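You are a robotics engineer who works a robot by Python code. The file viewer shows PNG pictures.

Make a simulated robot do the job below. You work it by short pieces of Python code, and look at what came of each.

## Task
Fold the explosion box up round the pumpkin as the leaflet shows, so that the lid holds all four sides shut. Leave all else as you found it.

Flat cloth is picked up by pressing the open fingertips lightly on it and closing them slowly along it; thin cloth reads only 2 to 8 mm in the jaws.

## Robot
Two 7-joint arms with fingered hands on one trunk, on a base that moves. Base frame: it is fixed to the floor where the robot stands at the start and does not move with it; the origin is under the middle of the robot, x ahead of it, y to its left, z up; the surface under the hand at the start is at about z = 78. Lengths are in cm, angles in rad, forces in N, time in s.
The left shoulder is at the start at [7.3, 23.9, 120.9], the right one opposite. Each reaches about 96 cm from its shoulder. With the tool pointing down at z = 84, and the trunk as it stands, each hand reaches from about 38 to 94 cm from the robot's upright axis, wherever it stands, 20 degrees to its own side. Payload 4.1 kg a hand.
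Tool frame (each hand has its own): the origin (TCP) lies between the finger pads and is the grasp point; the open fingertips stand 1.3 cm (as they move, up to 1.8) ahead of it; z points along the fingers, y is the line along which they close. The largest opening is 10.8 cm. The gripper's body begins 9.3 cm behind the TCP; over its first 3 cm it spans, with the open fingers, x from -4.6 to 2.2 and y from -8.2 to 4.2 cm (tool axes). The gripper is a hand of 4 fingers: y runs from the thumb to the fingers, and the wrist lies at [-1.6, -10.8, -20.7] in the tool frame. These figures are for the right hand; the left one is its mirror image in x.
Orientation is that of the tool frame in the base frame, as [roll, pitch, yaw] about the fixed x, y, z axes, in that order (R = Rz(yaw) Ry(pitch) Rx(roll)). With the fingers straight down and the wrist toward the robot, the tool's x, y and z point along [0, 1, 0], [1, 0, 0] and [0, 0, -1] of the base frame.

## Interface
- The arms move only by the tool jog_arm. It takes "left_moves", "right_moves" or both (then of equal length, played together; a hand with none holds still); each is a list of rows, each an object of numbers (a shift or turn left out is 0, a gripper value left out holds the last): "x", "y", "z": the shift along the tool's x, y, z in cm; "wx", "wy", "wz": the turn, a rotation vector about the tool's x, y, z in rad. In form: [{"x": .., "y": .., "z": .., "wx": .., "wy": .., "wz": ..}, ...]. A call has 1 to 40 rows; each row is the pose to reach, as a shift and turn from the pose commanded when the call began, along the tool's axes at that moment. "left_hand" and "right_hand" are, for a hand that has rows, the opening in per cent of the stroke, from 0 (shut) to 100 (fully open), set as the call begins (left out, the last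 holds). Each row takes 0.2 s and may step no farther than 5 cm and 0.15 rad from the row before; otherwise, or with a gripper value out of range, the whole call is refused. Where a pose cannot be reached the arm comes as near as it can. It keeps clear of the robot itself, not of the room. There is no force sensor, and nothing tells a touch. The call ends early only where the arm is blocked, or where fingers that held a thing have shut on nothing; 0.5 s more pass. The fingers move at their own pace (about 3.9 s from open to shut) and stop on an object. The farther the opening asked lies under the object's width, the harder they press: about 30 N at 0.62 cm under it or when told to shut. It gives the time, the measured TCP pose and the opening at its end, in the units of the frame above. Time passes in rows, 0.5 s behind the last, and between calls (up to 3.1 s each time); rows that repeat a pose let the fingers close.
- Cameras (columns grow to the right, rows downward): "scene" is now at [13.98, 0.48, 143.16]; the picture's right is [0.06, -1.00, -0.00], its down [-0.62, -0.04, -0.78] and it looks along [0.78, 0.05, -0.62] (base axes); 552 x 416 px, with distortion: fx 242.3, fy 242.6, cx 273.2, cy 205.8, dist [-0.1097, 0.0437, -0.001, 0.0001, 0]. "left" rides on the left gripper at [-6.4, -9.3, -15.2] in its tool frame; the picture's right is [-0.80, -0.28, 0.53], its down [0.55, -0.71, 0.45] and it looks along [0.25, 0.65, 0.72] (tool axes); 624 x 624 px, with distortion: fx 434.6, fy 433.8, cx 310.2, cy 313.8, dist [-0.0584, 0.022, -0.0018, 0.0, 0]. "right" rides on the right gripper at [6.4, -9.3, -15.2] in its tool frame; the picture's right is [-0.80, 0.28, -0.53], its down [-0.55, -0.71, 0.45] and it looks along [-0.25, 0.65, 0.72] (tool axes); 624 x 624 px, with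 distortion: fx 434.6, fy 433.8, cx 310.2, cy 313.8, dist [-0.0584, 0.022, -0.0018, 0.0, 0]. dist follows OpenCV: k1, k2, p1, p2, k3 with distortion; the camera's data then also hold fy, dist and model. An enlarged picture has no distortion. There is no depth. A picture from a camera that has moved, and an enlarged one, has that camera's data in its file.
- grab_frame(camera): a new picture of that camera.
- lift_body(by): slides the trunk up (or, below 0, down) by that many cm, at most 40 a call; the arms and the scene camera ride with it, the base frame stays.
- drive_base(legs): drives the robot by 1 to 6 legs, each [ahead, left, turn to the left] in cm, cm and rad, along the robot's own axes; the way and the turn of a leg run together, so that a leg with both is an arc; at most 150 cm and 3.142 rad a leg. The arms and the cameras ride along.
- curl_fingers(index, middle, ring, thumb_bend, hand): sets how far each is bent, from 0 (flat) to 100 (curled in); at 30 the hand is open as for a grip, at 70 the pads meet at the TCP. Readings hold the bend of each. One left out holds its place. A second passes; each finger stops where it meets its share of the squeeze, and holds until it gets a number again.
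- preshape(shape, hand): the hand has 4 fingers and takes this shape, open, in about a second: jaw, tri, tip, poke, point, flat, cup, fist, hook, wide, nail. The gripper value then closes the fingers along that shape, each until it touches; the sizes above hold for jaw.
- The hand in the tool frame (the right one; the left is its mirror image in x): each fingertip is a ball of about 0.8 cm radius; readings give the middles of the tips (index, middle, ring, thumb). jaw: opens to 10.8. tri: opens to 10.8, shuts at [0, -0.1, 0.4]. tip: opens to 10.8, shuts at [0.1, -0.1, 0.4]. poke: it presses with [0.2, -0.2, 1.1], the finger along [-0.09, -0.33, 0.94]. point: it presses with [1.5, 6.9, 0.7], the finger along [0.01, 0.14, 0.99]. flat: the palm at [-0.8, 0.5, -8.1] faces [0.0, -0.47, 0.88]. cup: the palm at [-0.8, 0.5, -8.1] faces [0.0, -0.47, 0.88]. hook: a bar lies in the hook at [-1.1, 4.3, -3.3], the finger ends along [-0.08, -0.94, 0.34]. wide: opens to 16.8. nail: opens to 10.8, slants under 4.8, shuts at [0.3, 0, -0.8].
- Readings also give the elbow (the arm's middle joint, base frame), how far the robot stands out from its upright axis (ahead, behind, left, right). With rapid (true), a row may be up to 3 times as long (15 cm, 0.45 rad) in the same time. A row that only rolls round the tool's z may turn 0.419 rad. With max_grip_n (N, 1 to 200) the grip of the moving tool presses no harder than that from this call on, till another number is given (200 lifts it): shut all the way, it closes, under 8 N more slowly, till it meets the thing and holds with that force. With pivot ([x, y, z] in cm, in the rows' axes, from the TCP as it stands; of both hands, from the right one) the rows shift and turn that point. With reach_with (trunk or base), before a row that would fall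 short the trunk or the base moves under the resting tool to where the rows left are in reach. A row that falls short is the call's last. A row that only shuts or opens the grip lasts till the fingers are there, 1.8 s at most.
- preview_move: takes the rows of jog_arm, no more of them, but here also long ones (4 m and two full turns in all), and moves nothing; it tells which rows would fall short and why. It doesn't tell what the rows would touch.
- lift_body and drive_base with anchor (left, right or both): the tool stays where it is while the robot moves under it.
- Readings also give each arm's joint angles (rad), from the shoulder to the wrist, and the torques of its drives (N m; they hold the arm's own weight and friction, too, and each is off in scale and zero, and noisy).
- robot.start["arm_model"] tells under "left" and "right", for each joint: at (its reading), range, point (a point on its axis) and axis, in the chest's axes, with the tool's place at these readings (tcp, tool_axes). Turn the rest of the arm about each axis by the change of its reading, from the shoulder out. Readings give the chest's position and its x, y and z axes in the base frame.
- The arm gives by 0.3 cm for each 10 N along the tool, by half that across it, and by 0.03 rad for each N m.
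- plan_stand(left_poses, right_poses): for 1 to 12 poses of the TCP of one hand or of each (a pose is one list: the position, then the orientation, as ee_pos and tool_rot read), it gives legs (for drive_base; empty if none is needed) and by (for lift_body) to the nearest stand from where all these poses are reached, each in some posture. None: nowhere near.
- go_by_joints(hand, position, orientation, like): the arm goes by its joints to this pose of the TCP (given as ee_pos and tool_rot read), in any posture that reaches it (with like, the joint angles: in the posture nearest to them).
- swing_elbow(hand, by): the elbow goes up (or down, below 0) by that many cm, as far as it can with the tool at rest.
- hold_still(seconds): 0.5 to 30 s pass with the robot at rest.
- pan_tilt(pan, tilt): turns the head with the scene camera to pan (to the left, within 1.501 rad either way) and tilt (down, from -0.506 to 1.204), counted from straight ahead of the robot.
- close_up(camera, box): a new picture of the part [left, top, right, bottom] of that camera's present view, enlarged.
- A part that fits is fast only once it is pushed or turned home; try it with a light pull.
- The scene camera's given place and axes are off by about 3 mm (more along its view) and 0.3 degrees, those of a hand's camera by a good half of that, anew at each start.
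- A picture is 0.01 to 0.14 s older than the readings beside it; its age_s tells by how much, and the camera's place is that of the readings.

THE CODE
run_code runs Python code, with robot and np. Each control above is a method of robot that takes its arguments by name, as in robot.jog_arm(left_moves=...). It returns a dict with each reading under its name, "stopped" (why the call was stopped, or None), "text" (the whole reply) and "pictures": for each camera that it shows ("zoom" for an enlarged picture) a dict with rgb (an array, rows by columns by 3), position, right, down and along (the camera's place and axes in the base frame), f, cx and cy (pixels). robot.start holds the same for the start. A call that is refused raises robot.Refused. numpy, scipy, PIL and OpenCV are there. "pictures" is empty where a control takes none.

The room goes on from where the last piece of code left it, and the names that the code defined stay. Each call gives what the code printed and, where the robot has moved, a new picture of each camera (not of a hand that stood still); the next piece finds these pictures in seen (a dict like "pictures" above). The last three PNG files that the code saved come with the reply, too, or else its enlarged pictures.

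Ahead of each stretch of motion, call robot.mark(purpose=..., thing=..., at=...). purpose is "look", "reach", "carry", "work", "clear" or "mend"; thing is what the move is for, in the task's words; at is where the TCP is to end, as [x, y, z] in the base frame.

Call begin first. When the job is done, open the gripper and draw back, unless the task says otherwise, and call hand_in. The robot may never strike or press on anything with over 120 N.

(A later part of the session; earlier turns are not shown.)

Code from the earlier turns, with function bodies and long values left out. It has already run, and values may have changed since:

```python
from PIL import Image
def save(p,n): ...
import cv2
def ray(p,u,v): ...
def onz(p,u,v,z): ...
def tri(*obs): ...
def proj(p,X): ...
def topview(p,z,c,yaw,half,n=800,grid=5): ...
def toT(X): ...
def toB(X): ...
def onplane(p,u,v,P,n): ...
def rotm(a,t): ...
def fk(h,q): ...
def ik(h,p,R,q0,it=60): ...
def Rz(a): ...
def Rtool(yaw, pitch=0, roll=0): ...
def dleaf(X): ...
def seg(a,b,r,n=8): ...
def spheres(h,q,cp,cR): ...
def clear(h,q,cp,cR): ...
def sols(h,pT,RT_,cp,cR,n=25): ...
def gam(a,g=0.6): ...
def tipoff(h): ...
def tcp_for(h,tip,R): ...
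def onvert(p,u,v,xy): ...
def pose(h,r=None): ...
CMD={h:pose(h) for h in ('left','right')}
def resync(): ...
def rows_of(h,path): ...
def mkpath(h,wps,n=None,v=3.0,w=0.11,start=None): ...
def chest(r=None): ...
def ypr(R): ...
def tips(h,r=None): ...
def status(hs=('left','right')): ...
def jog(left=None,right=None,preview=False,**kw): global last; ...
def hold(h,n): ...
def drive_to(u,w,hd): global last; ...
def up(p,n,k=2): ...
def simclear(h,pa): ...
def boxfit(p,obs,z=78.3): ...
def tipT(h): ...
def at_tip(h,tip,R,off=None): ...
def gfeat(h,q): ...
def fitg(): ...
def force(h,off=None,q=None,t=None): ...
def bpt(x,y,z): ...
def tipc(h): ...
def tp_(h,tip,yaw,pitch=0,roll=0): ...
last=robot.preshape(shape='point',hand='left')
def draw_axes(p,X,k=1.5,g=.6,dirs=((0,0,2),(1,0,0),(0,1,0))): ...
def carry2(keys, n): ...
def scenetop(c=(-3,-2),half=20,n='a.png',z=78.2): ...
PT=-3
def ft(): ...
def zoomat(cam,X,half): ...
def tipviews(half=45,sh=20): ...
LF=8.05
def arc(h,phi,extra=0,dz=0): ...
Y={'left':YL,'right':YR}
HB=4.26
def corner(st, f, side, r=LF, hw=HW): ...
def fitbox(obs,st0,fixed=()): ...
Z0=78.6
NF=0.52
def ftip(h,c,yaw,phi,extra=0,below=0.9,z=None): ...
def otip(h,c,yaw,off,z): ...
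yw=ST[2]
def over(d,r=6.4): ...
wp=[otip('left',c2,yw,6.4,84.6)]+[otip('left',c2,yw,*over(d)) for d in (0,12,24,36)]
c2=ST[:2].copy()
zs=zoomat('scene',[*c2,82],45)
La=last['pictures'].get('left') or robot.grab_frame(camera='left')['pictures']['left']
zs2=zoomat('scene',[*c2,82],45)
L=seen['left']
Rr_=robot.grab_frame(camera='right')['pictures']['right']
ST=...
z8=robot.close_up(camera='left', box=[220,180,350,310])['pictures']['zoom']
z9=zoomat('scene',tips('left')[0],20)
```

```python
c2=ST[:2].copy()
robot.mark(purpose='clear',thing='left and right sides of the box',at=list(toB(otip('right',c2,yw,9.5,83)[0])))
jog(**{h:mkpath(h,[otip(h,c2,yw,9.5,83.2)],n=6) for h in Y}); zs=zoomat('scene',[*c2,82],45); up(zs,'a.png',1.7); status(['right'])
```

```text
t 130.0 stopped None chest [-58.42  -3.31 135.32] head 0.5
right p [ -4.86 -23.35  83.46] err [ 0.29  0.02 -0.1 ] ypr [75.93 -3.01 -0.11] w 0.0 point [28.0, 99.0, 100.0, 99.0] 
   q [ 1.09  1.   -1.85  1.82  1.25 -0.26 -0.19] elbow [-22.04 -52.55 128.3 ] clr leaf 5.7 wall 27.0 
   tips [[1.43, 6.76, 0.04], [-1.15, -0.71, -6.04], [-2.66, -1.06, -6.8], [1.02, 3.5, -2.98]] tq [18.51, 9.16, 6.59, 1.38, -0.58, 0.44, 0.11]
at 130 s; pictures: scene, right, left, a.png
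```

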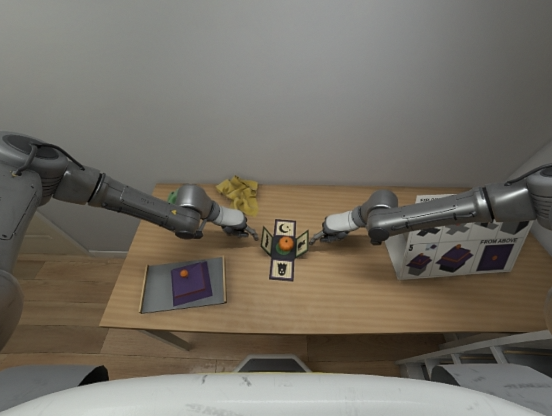

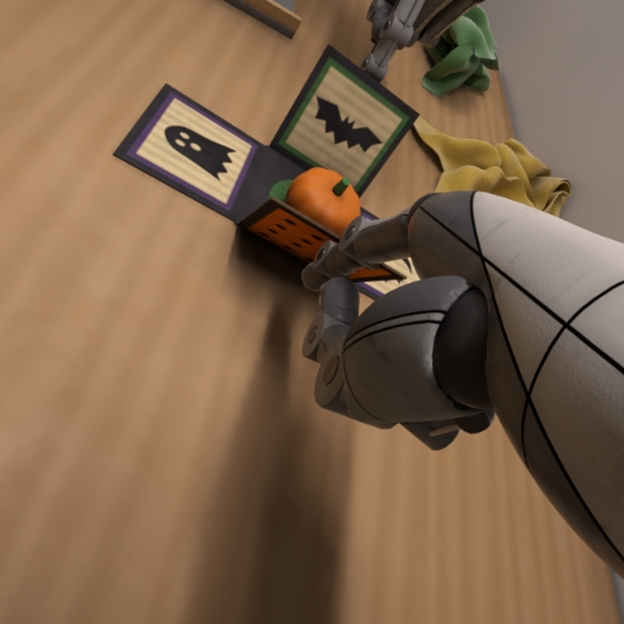

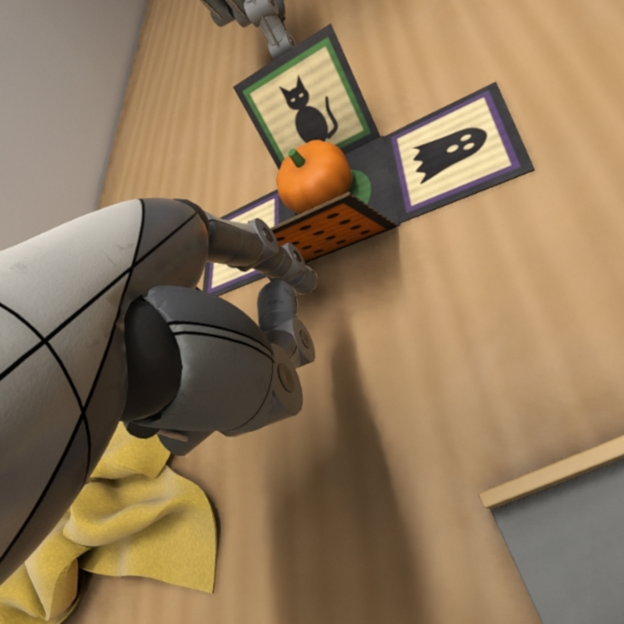

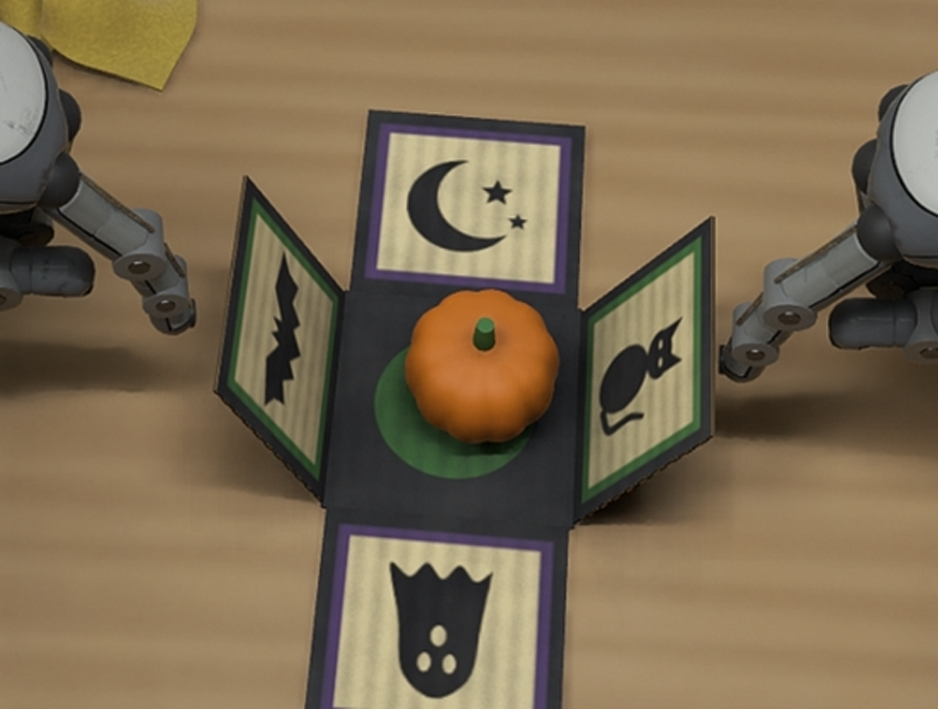

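```python
L=seen['left'];Rr_=seen['right']
ST=fitbox([(L,'ghost',-1,LF,(536,169)),(L,'ghost',1,LF,(497,80)),(L,'cat',-1,LF,(331,23)),(L,'cat',1,LF,(233,87)),(L,'bat',1,LF,(349,192)),(L,'bat',1,0,(398,225)),(L,'cat',-1,0,(382,136)),
(Rr_,'bat',1,LF,(329,44)),(Rr_,'bat',-1,LF,(420,114)),(Rr_,'ghost',-1,LF,(167,82)),(Rr_,'ghost',1,LF,(112,154)),(Rr_,'cat',-1,LF,(271,197)),(Rr_,'cat',1,LF,(406,277)),(Rr_,'cat',-1,0,(237,225))],ST,('moon',))
k=1.7
fitbox([(zs,f,s,r,(a/k,b/k)) for f,s,r,a,b in [('bat',1,LF,217,389),('bat',-1,LF,247,175),('bat',1,0,324,508),('bat',-1,0,346,290),('cat',1,LF,711,216),('cat',-1,LF,710,434),('cat',-1,0,573,524),('cat',1,0,581,309),('moon',1,LF,369,110),('moon',-1,LF,585,126)]],ST,('moon','ghost'))
print(toT(tri((L,294,153),(Rr_,346,181))[0]))
z9=zoomat('scene',[ST[0]-4.2,ST[1],78.5],16); Image.fromarray(gam(cv2.resize(z9['rgb'],None,fx=2,fy=2),.5)).save('a.png')
z8=robot.close_up(camera='left', box=[340,120,450,240])['pictures']['zoom'];Image.fromarray(gam(cv2.resize(z8['rgb'],None,fx=1.5,fy=1.5),.5)).save('b.png')
```

```text
box [-3.87 -7.05 -4.93] {'moon': -0.4, 'bat': 65.2, 'ghost': 0.6, 'cat': 61.0} bias [ 0.11  0.1  -0.04 -0.11 -0.1  -0.05] cost 12.9
box [-3.88 -6.7  -4.79] {'moon': -0.5, 'bat': 65.7, 'ghost': 0.6, 'cat': 61.8} bias [ 0.   -0.   -0.17] cost 5.1
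[-3.42 -7.75 82.85]
at 130 s; pictures: a.png, b.png
```

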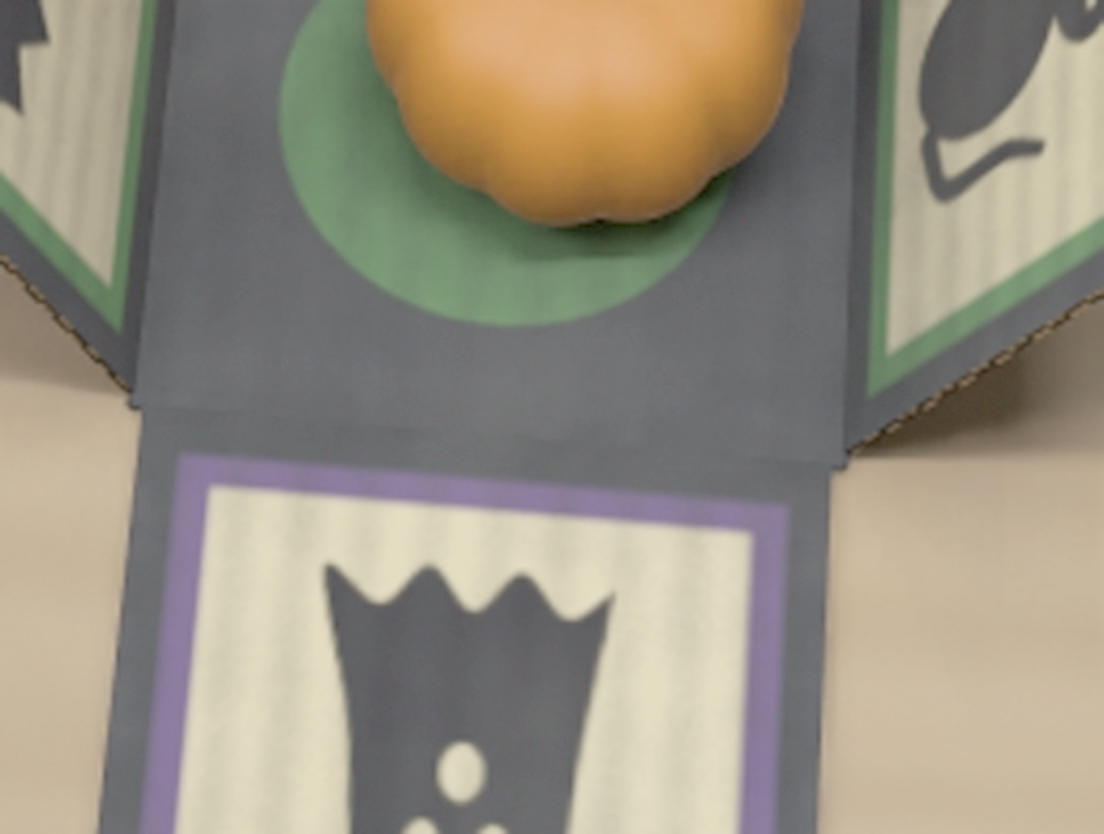

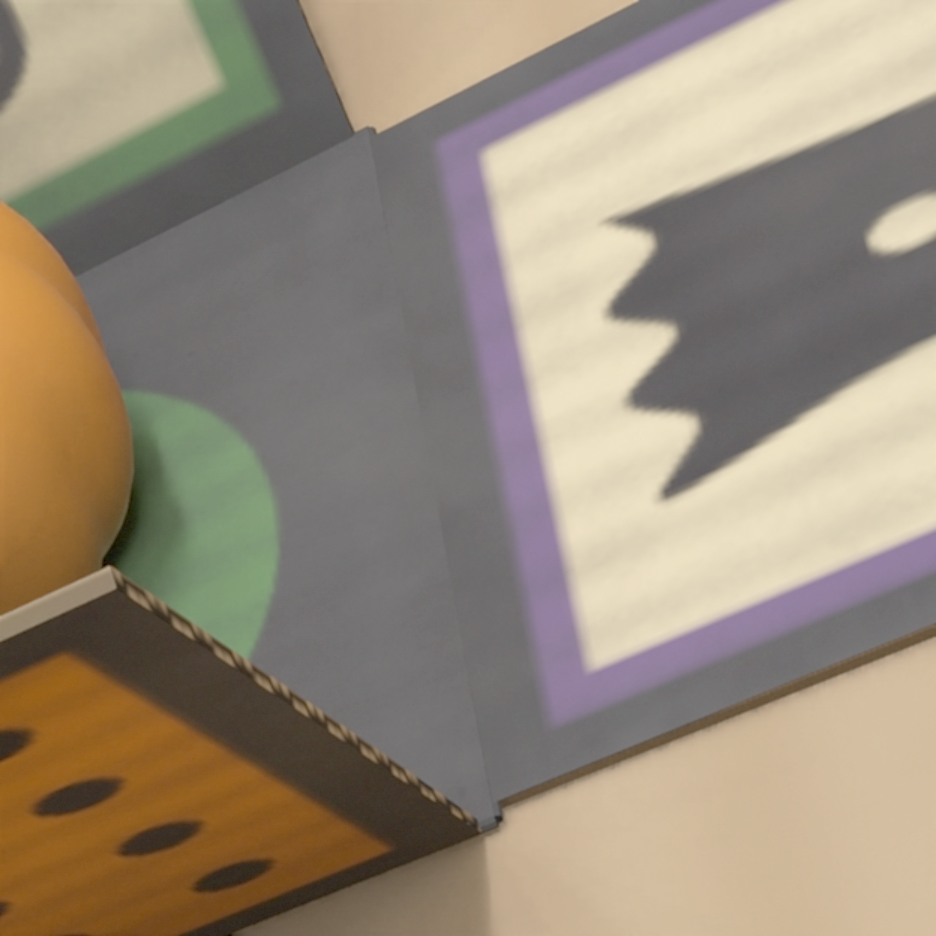

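```python
c2=ST[:2].copy(); yw=ST[2]
robot.mark(purpose='work',thing='right side of the box',at=list(toB(otip('right',c2,yw,*over(42))[0])))
c3=c2+[0,.3]
pr=mkpath('right',[otip('right',c2,yw,7.2,84.3)]+[otip('right',c3,yw,*over(d)) for d in (0,12,24,35,43)],n=18)
pl=mkpath('left',[otip('left',c2,yw,6.8,81.8),otip('left',c2,yw,5.2,80.2)],n=10); pl+=[pl[-1]]*8
jog(left=pl,right=pr); ft(); zs=zoomat('scene',[*c2,82],45); up(zs,'a.png',1.7)
```

```text
left tip [-3.47 -1.95 80.22] rd [-1.52, 6.68, 0.0] cmd [-3.67 -1.87 80.2 ] F [-0.3   0.01 -0.5 ]
right tip [-3.99 -7.33 83.32] rd [1.43, 6.76, 0.04] cmd [-4.16 -7.27 83.48] F [-0.03 -0.66  1.03]
at 134 s; pictures: scene, right, left, a.png
```

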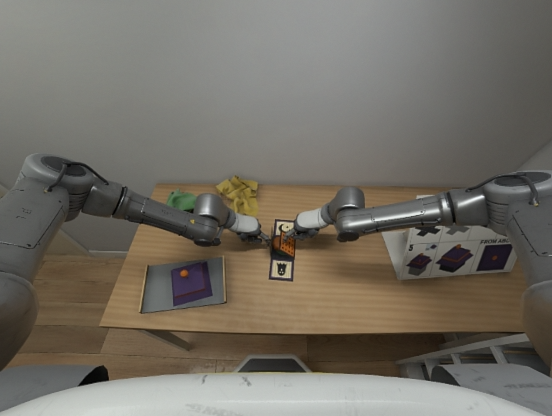

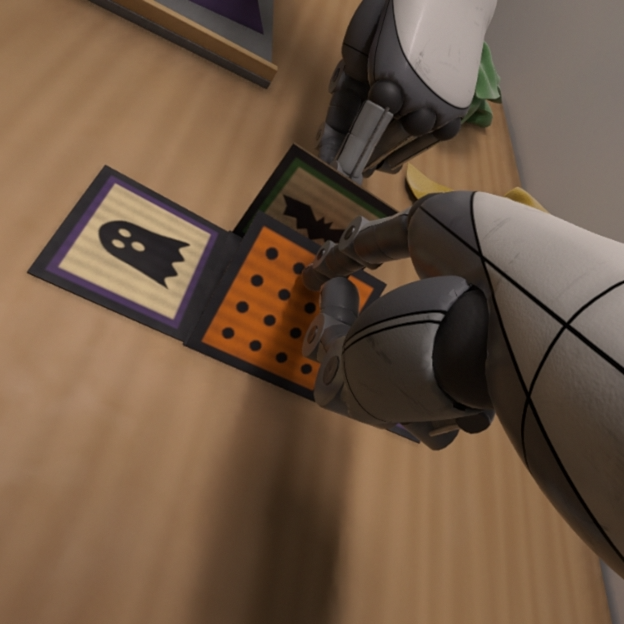

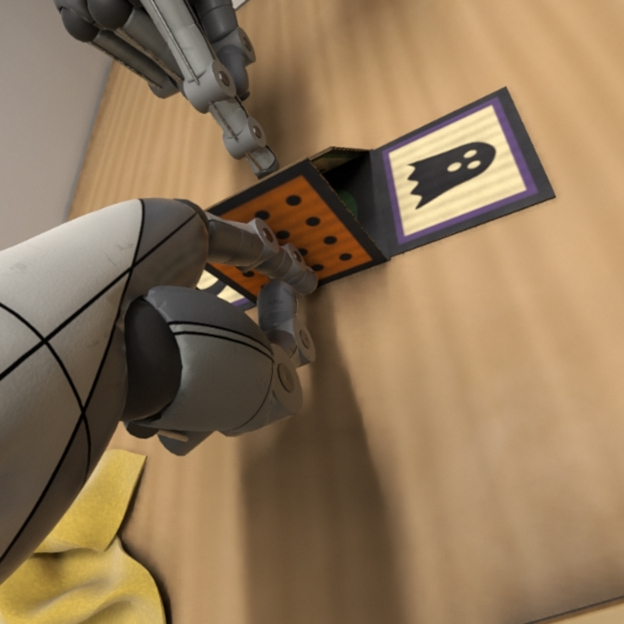

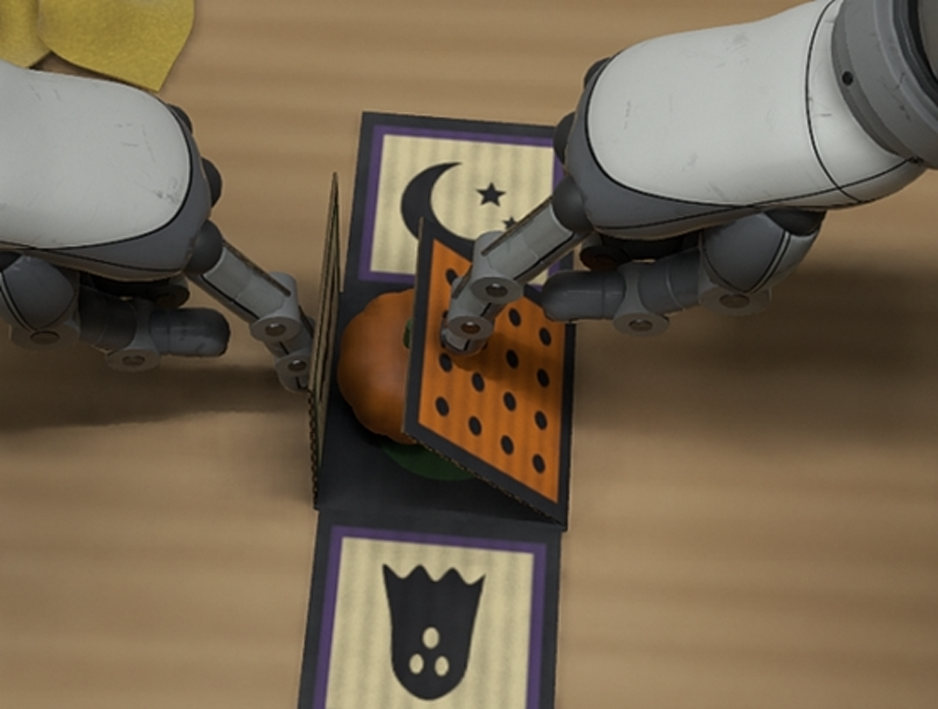

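```python
L=seen['left'];Rr_=seen['right']
ST=fitbox([(L,'ghost',-1,LF,(556,197)),(L,'ghost',1,LF,(507,85)),(L,'cat',-1,LF,(333,147)),(L,'bat',1,LF,(307,157)),(L,'bat',1,0,(389,259)),(L,'cat',-1,0,(373,149)),
(Rr_,'bat',1,LF,(294,143)),(Rr_,'ghost',-1,LF,(106,164)),(Rr_,'ghost',1,LF,(26,271)),(Rr_,'cat',-1,LF,(258,210)),(Rr_,'cat',1,LF,(386,284)),(Rr_,'cat',-1,0,(182,344))],[*ST[:3],0,88,0,133],('moon',))
last=robot.hold_still(seconds=20)
c2=ST[:2].copy()
jog(left=hold('left',4)+mkpath('left',[otip('left',c2,yw,9.0,83.5)],n=8),right=mkpath('right',[otip('right',c2,yw,4,84.2),otip('right',c2,yw,9.0,83.2)],n=12)); zs=zoomat('scene',[*c2,82],45); up(zs,'a.png',1.7)
```

```text
box [-3.98 -7.02 -5.41] {'moon': 0.0, 'bat': 88.9, 'ghost': 0.6, 'cat': 135.0} bias [ 0.05  0.08 -0.08 -0.05 -0.08 -0.14] cost 4.1
at 157 s; pictures: scene, right, left, a.png
```

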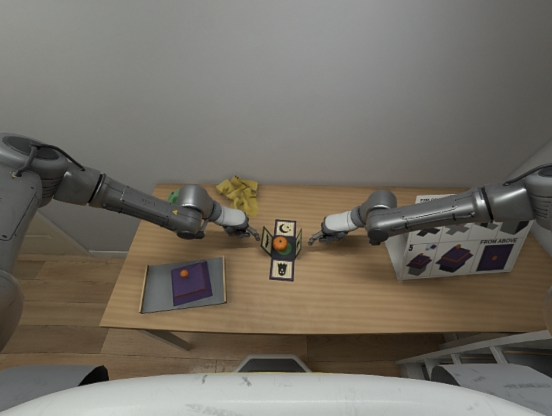

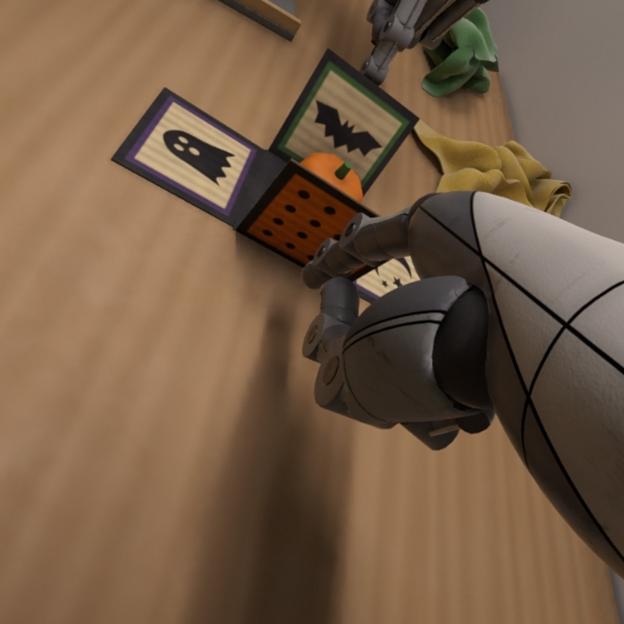

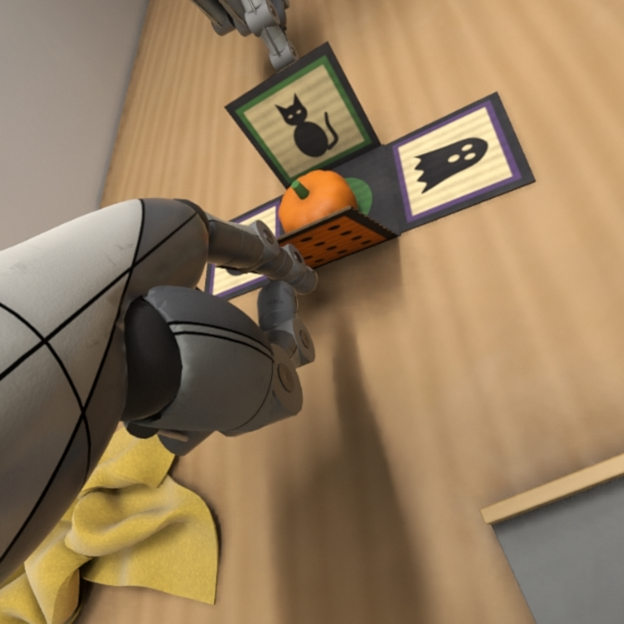

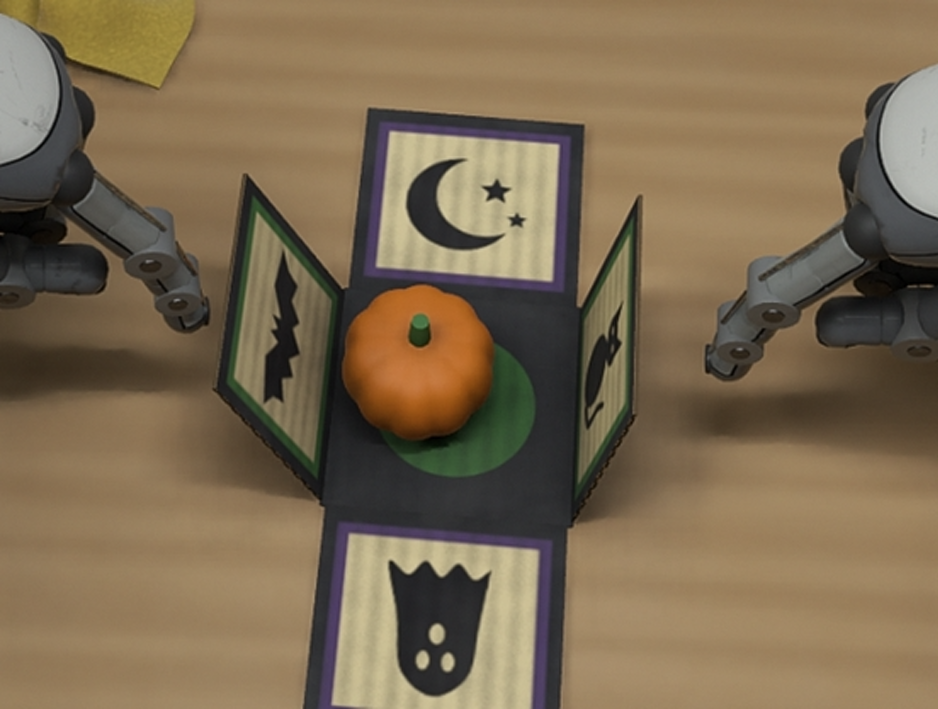

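```python
def sfit(p,k,lst,st,fixed=('moon','ghost')): return fitbox([(p,f,s,r,(a/k,b/k)) for f,s,r,a,b in lst],st,fixed)
sfit(zs,1.7,[('bat',1,LF,217,388),('bat',-1,LF,246,173),('bat',1,0,323,506),('bat',-1,0,345,289),('cat',1,LF,639,195),('cat',-1,LF,633,415),('cat',-1,0,572,524),('cat',1,0,580,307),('moon',1,LF,368,108),('moon',-1,LF,585,124)],ST)
L=seen['left'];Rr_=seen['right']
ST=fitbox([(L,'ghost',-1,LF,(537,180)),(L,'ghost',1,LF,(497,90)),(L,'cat',-1,LF,(328,40)),(L,'cat',1,LF,(224,107)),(L,'bat',1,LF,(351,206)),(L,'bat',1,0,(398,235)),(L,'cat',-1,0,(382,144)),
(Rr_,'bat',1,LF,(328,48)),(Rr_,'bat',-1,LF,(420,118)),(Rr_,'ghost',-1,LF,(165,86)),(Rr_,'ghost',1,LF,(109,159)),(Rr_,'cat',-1,LF,(291,160)),(Rr_,'cat',-1,0,(235,229))],ST,('moon',))
print(toT(tri((L,296,184),(Rr_,347,167))[0]))
```

```text
box [-3.93 -6.74 -4.83] {'moon': -0.2, 'bat': 65.8, 'ghost': 0.6, 'cat': 80.5} bias [ 0.    0.   -0.15] cost 4.7
box [-3.92 -7.24 -5.  ] {'moon': 0.0, 'bat': 64.8, 'ghost': 0.4, 'cat': 79.7} bias [ 0.06  0.06  0.05 -0.06 -0.06  0.13] cost 12.4
[-3.4  -5.94 82.97]
at 157 s; pictures: none, as the robot has not moved
```

```python
def otip(h,c,yaw,off,z,pt=None):
    s=1 if h=='left' else -1; X=np.array([c[0]-.25,c[1],z])+Rz(np.radians(yaw))@[0,s*off,0]; return tp_(h,X,Y[h],PT if pt is None else pt)
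c2=np.array([-3.92,-7.1]); yw=-5
robot.mark(purpose='work',thing='left side of the box',at=list(toB(otip('left',c2,yw,*over(51))[0])))
c3=c2+[0,-.3]
pl=mkpath('left',[otip('left',c2,yw,7.2,84.3)]+[otip('left',c3,yw,*over(d)) for d in (0,12,24,35)],n=14)+[otip('left',c3,yw,*over(d)) for d in (37.5,40,42.5,45,47,49,50)]
pr=mkpath('right',[otip('right',c2,yw,6.6,81,2),otip('right',c2,yw,5.25,79.7,5)],n=8); pr+=[pr[-1]]*(len(pl)-8)
print(simclear('right',pr)[0].min())
jog(left=pl,right=pr); ft(); zs=zoomat('scene',[*c2,82],45); up(zs,'a.png',1.7)
```

```text
5.986529203935036
left tip [-4.17 -7.44 82.95] rd [-1.55, 6.62, 0.11] cmd [-4.17 -7.43 82.93] F [0.99 2.76 2.11]
right tip [ -4.47 -12.39  79.7 ] rd [1.37, 6.58, 0.05] cmd [ -4.63 -12.33  79.7 ] F [ 0.76 -2.44 -0.59]
at 163 s; pictures: scene, right, left, a.png
```

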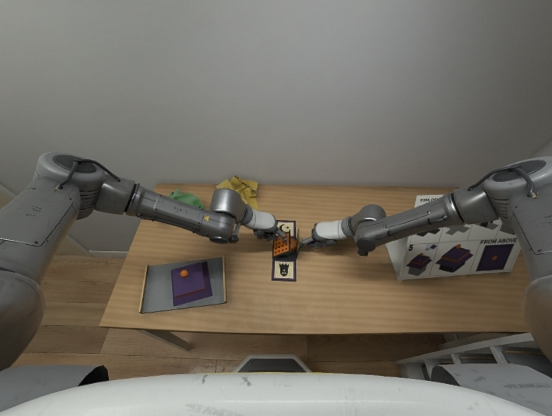

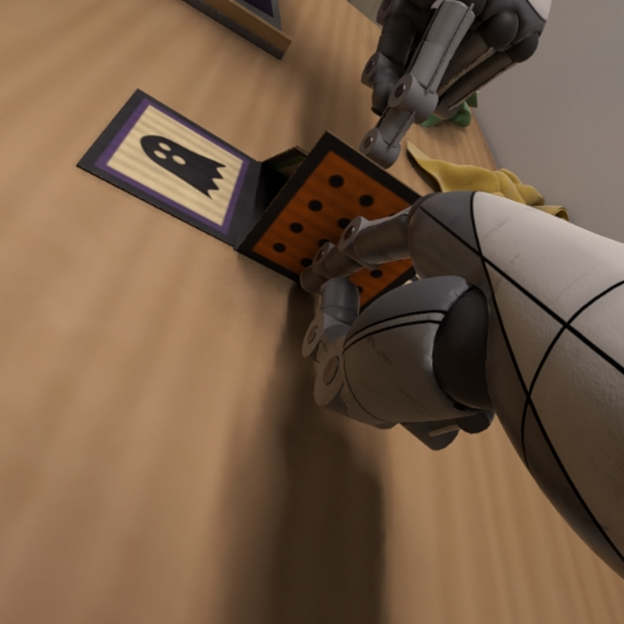

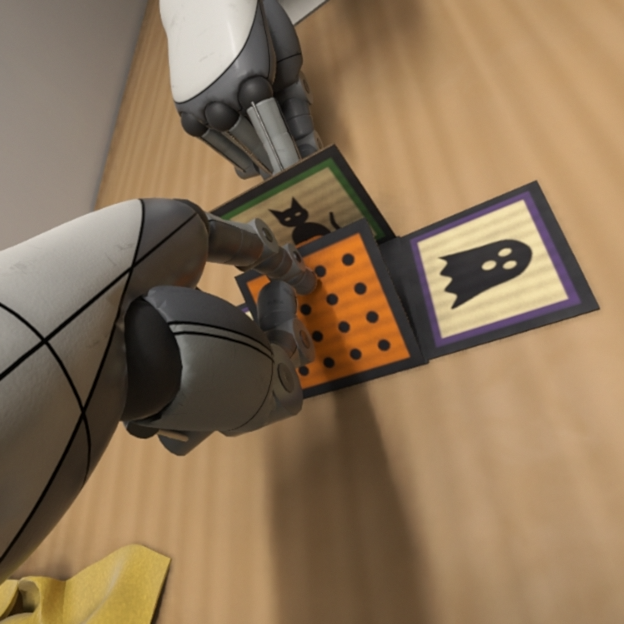

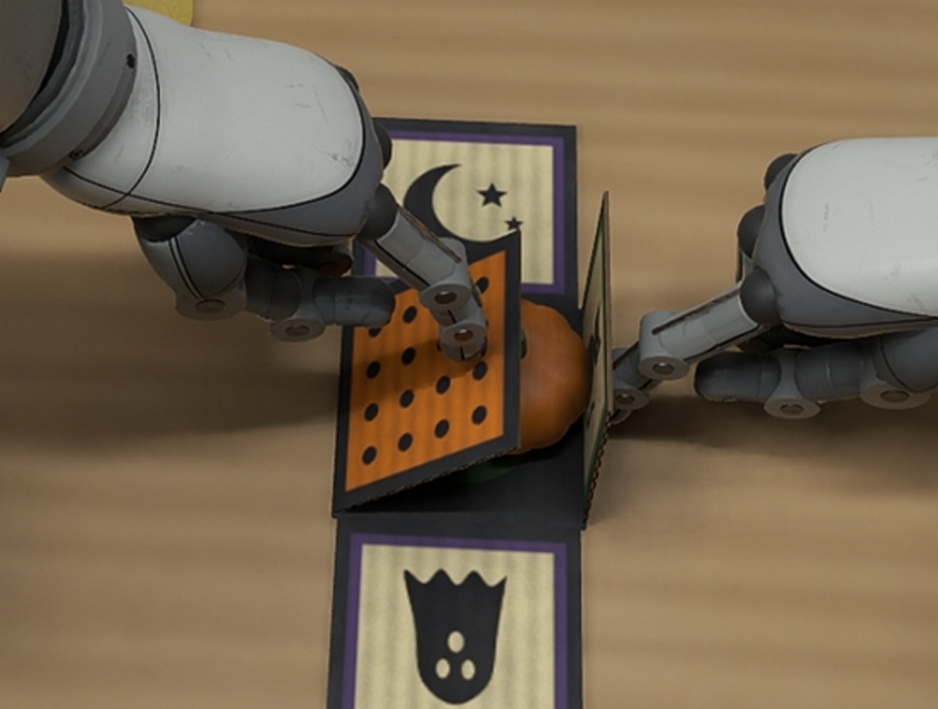

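```python
L=seen['left'];Rr_=seen['right']
ST=fitbox([(L,'ghost',-1,LF,(601,308)),(L,'ghost',1,LF,(537,179)),(L,'cat',-1,LF,(335,143)),(L,'bat',1,LF,(368,219)),(L,'bat',-1,LF,(235,277)),(L,'bat',1,0,(428,363)),(L,'cat',-1,0,(397,238)),
(Rr_,'bat',1,LF,(297,146)),(Rr_,'ghost',-1,LF,(138,87)),(Rr_,'ghost',1,LF,(75,165)),(Rr_,'cat',-1,LF,(327,131)),(Rr_,'cat',-1,0,(235,250))],[*ST[:3],0,138,0,88],('moon',))
sfit(zs,1.7,[('bat',1,LF,519,446),('bat',-1,LF,521,229),('bat',1,0,333,516),('cat',1,LF,606,191),('cat',-1,0,584,529),('moon',-1,LF,576,125)],ST)
c2=ST[:2].copy(); yw=ST[2]
pl=mkpath('left',[otip('left',c2,yw,*over(25)),otip('left',c2,yw,6.8,84),otip('left',c2,yw,7.0,81,3)],n=10)
pr=hold('right',4)+mkpath('right',[otip('right',c2,yw,6.6,81,2),otip('right',c2,yw,7.0,84.5)],n=6)
jog(left=pl,right=pr); zs=zoomat('scene',[*c2,82],45); up(zs,'a.png',1.7)
```

```text
box [-4.14 -7.35 -2.22] {'moon': -0.0, 'bat': 138.0, 'ghost': 1.0, 'cat': 88.2} bias [ 0.11  0.14 -0.13 -0.11 -0.14 -0.04] cost 10.8
box [-4.15 -7.03 -2.48] {'moon': -0.1, 'bat': 138.2, 'ghost': 1.0, 'cat': 88.7} bias [-0.   -0.   -0.07] cost 1.2
at 166 s; pictures: scene, right, left, a.png
```

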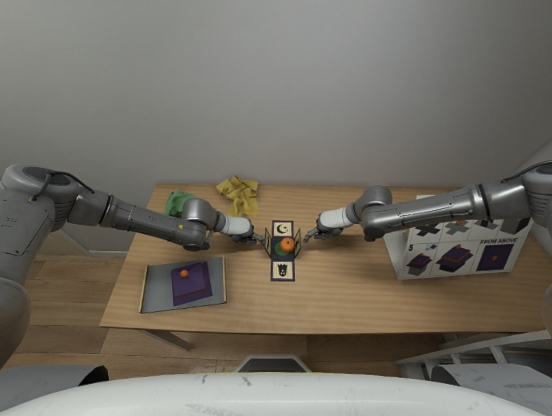

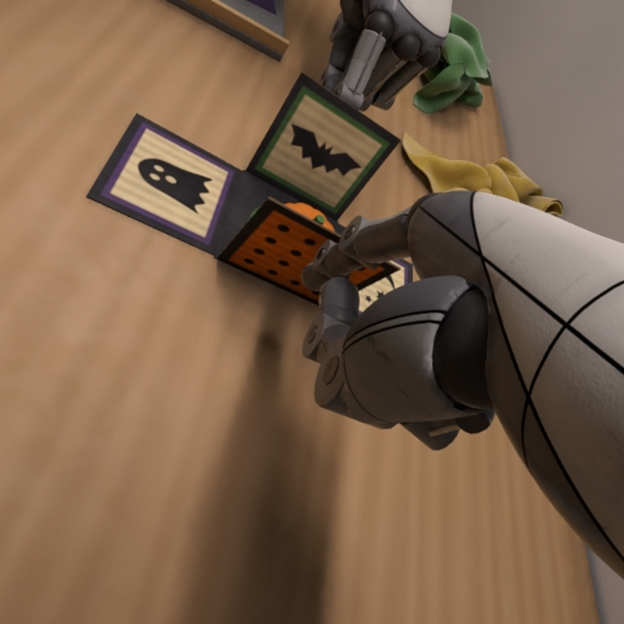

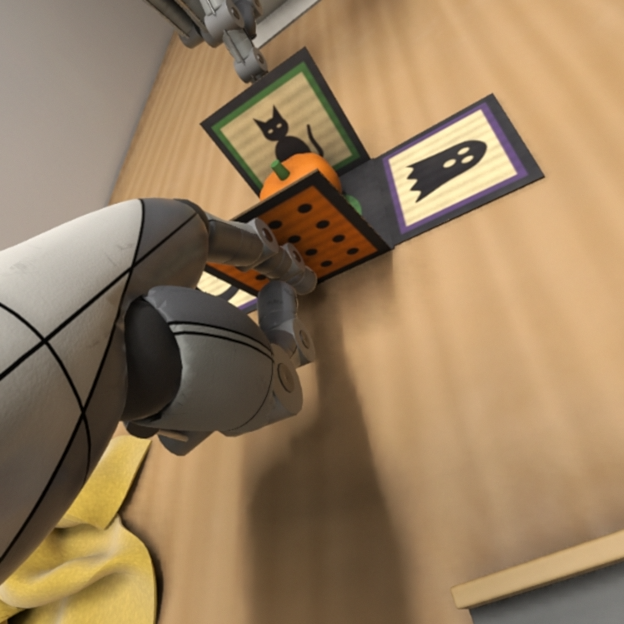

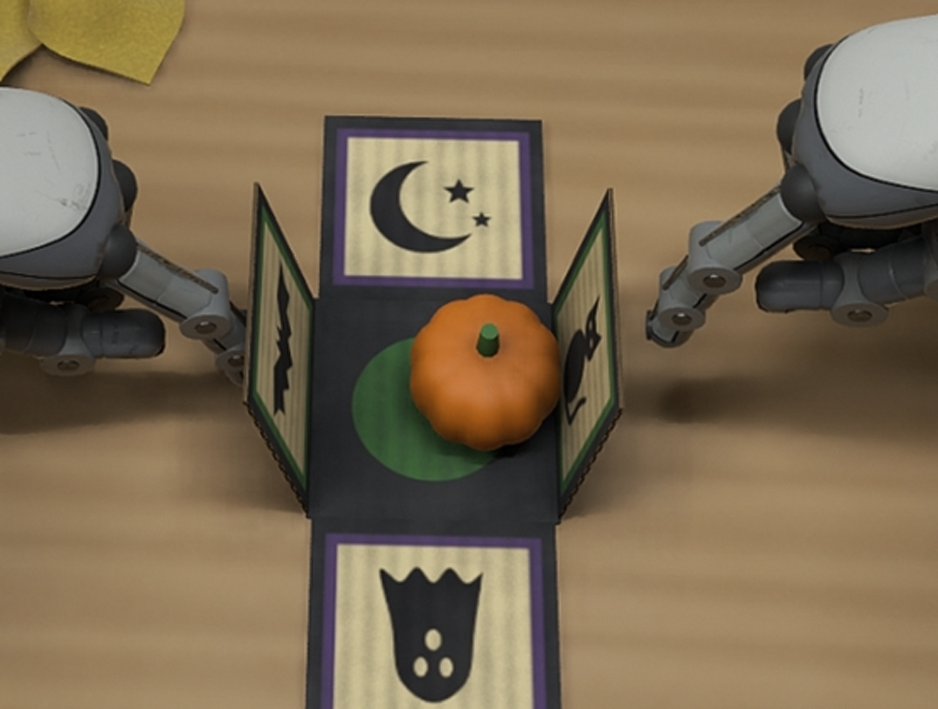

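```python
ST=sfit(zs,1.7,[('bat',1,LF,248,400),('bat',-1,LF,258,182),('bat',1,0,308,518),('bat',-1,0,317,299),('cat',1,LF,608,187),('cat',-1,LF,618,409),('cat',-1,0,558,523),('cat',1,0,551,304),('moon',1,LF,324,115),('moon',-1,LF,542,120)],[*ST[:3],0,78,0,78])
```

```text
box [-4.25 -6.34 -0.99] {'moon': -0.1, 'bat': 77.0, 'ghost': -0.0, 'cat': 80.8} bias [ 0.    0.   -0.11] cost 3.3
at 166 s; pictures: none, as the robot has not moved
```

```python
SB=np.array([0,-.35])  # scene camera bias against the hand cameras
def overbend(h,c,yaw,dmax,first=True):
    o='right' if h=='left' else 'left'; s=1 if h=='left' else -1
    c3=c+np.array([0,-s*.3])
    pw=mkpath(h,([otip(h,c,yaw,6.2,84.4)] if first else [])+[otip(h,c3,yaw,*over(d)) for d in (0,12,24,35)],n=12)+[otip(h,c3,yaw,*over(d)) for d in (38,41,44,46,48)]
    po=mkpath(o,[otip(o,c,yaw,6.6,81,2),otip(o,c,yaw,5.25,79.7,5)],n=7); po+=[po[-1]]*(len(pw)-8)
    o48,z48=over(48); oe,ze=over(dmax)
    pw+=[otip(h,c3,yaw,o48+(oe-o48)*t*.7,z48+(ze-.1-z48)*t) for t in np.linspace(0,1,6)]
    po+=[otip(o,c,yaw,5.25+3.2*t,79.7+.6*t,5-3*t) for t in np.linspace(0,1,8)[1:]]
    return {h:pw,o:po}
c2=ST[:2]+SB; yw=ST[2]
P=overbend('left',c2,yw,55); print(simclear('right',P['right'])[0].min())
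jog(**P); ft(); zs=zoomat('scene',[*c2,82],45); up(zs,'a.png',1.7)
```

```text
4.8940998713569135
left tip [-4.45 -7.35 82.53] rd [-1.54, 6.77, 0.06] cmd [-4.51 -7.21 82.39] F [-0.23  1.08  4.1 ]
right tip [ -4.49 -15.1   80.18] rd [1.46, 6.64, 0.07] cmd [ -4.65 -15.14  80.3 ] F [ 0.15 -0.06 -0.17]
at 171 s; pictures: scene, right, left, a.png
```

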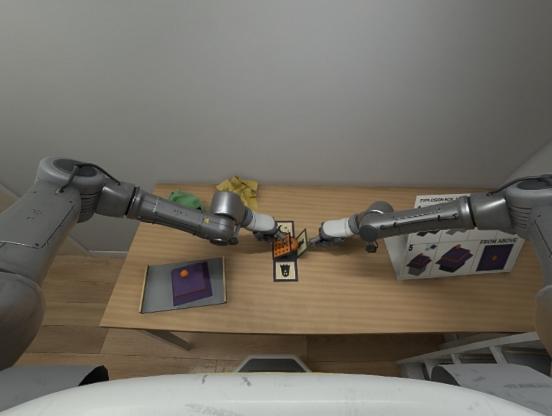

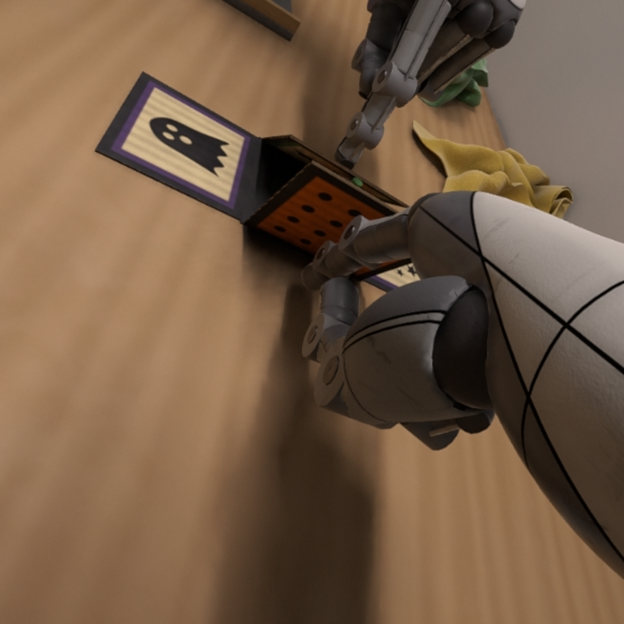

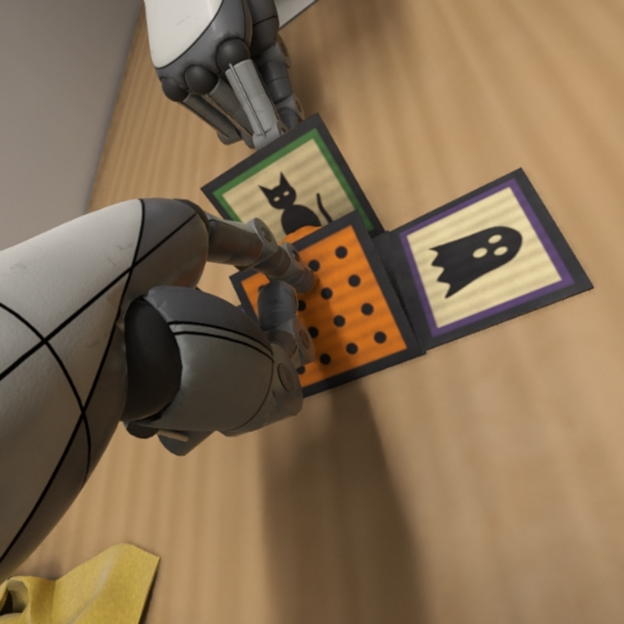

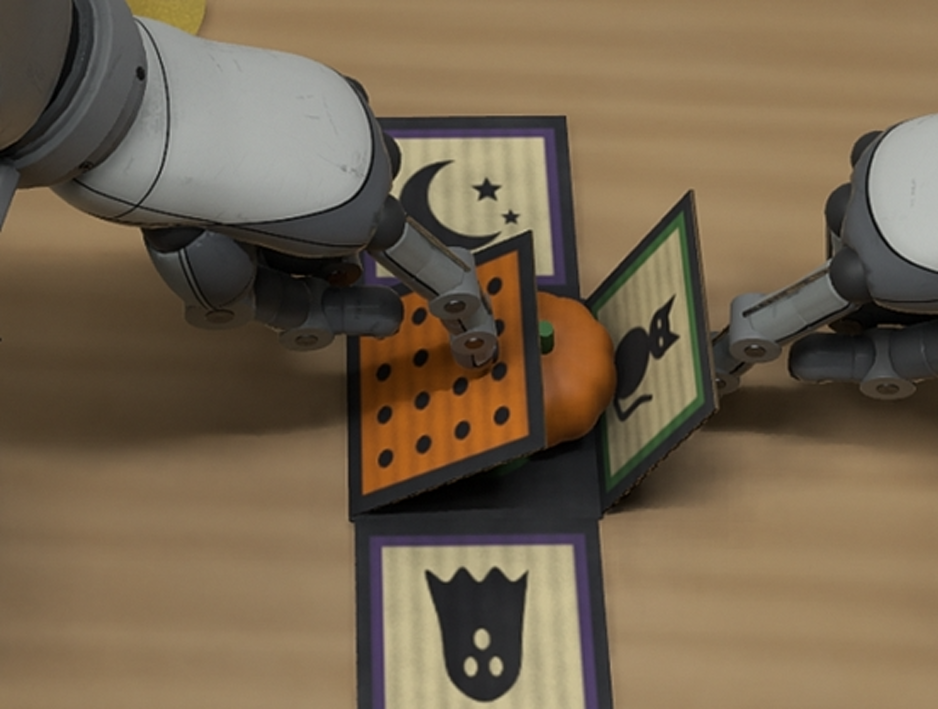

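```python
ST=sfit(zs,1.7,[('bat',1,LF,546,446),('bat',-1,LF,531,229),('bat',1,0,350,520),('cat',1,LF,690,189),('cat',-1,LF,713,410),('cat',-1,0,602,517),('moon',-1,LF,566,115)],[*ST[:3],0,140,0,66])
jog(left=[(CMD['left'][0]-[0,0,.12],CMD['left'][1])]*2)
last=robot.hold_still(seconds=15); ft(); zh=zoomat('scene',[*c2,82],45)
c2=ST[:2]+SB; yw=ST[2]
pl=mkpath('left',[otip('left',c2,yw,over(25)[0],over(25)[1]+.3),otip('left',c2,yw,6.8,84.3),otip('left',c2,yw,7.2,81,3)],n=10)
pr=hold('right',4)+mkpath('right',[otip('right',c2,yw,7.2,84.5)],n=6)
jog(left=pl,right=pr); zs=zoomat('scene',[*c2,82],45); up(zs,'a.png',1.7); up(zh,'b.png',1.7)
```

```text
box [-4.35 -6.93  1.  ] {'moon': -0.1, 'bat': 141.7, 'ghost': 0.0, 'cat': 68.4} bias [-0.   -0.   -0.09] cost 2.1
left tip [-4.46 -7.21 82.24] rd [-1.48, 6.74, -0.04] cmd [-4.51 -7.21 82.27] F [-0.95  0.78  0.99]
right tip [ -4.46 -15.13  80.16] rd [1.46, 6.64, 0.07] cmd [ -4.65 -15.14  80.3 ] F [ 0.69  0.04 -0.82]
at 189 s; pictures: scene, right, left, a.png, b.png
```

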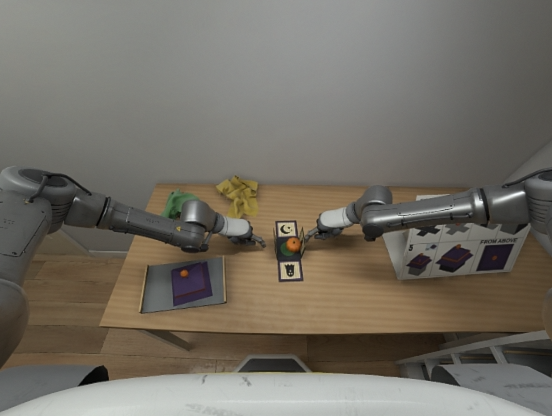

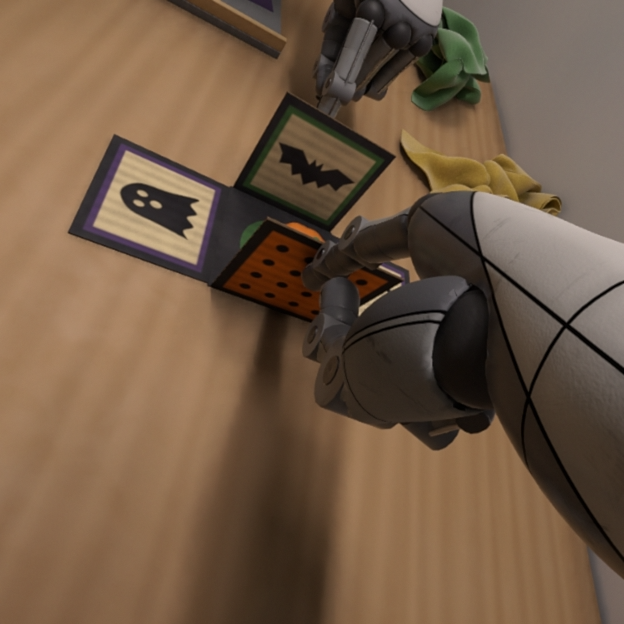

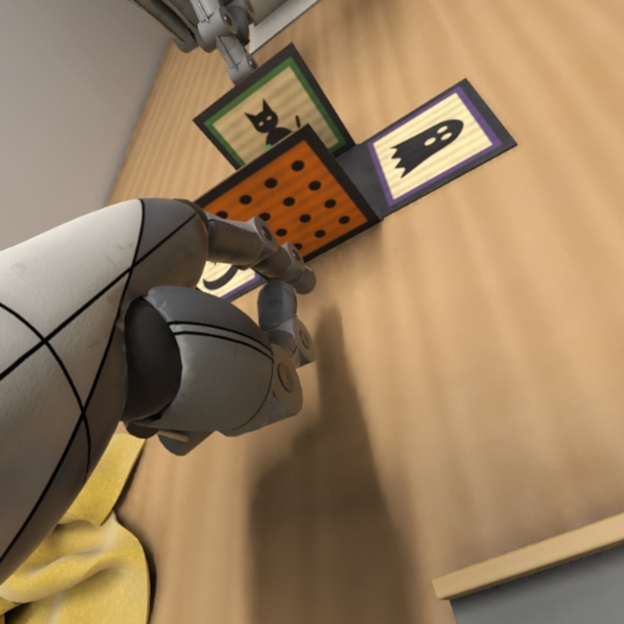

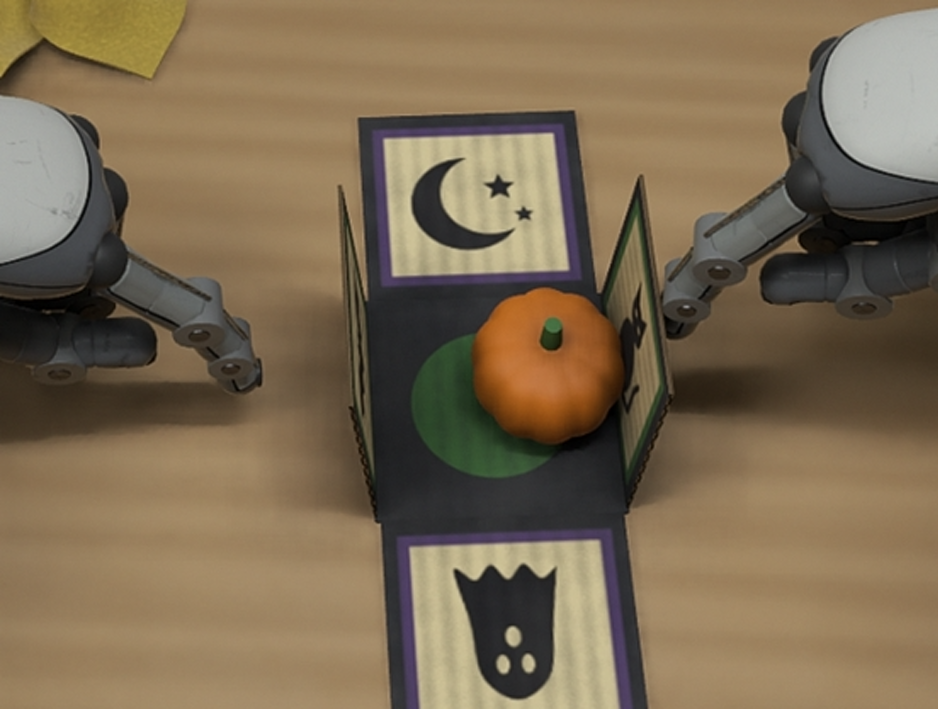

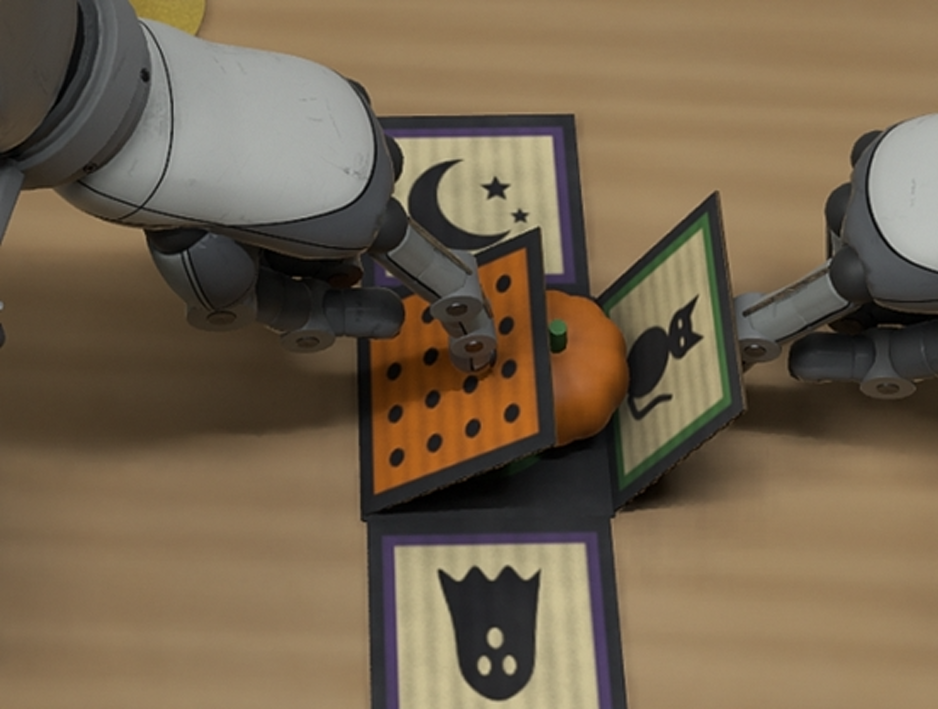

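```python
sfit(zh,1.7,[('bat',1,LF,555,444),('bat',-1,LF,540,226),('bat',1,0,362,520),('cat',1,LF,716,190),('cat',-1,LF,742,411),('cat',-1,0,614,516),('moon',-1,LF,575,113)],[*ST[:3],0,140,0,66])
ST=sfit(zs,1.7,[('bat',1,LF,353,407),('bat',-1,LF,341,184),('bat',1,0,378,522),('bat',-1,0,366,301),('cat',1,LF,639,174),('cat',-1,LF,669,394),('cat',-1,0,628,513),('cat',1,0,600,293),('moon',1,LF,358,117),('moon',-1,LF,575,110)],[*ST[:3],0,86,0,80])
```

```text
box [-4.32 -7.33  1.24] {'moon': -0.0, 'bat': 140.8, 'ghost': -0.0, 'cat': 64.3} bias [ 0.    0.   -0.04] cost 1.0
box [-4.36 -8.35  2.83] {'moon': -0.1, 'bat': 84.0, 'ghost': 0.0, 'cat': 86.1} bias [-0.   -0.   -0.07] cost 2.3
at 189 s; pictures: none, as the robot has not moved
```

```python
c2=ST[:2]+SB; yw=ST[2]
robot.mark(purpose='work',thing='right side of the box',at=list(toB(otip('right',c2,yw,*over(50))[0])))
def overbend2(h,c,yaw,dmax,pre=()):
    o='right' if h=='left' else 'left'; s=1 if h=='left' else -1
    c3=c+np.array([0,-s*.4])
    pw=mkpath(h,[otip(h,c,yaw,*p) for p in pre]+[otip(h,c3,yaw,*over(d)) for d in (0,12,24,35)],n=12)+[otip(h,c3,yaw,*over(d)) for d in np.linspace(38,dmax,7)]
    po=mkpath(o,[otip(o,c,yaw,6.6,80.8,2),otip(o,c,yaw,5.25,79.7,5)],n=7); po+=[po[-1]]*(len(pw)-7)
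    return {h:pw,o:po}
jog(**overbend2('right',c2,yw,51)); ft(); zh=zoomat('scene',[*c2,82],45); up(zh,'a.png',1.7)
```

```text
left tip [-4.9  -3.58 79.63] rd [-1.34, 6.61, -0.09] cmd [-4.86 -3.45 79.7 ] F [-0.46  1.88  0.8 ]
right tip [-4.33 -8.16 83.15] rd [1.43, 6.6, 0.13] cmd [-4.61 -8.2  82.84] F [-0.35 -5.51  8.55]
at 194 s; pictures: scene, right, left, a.png
```

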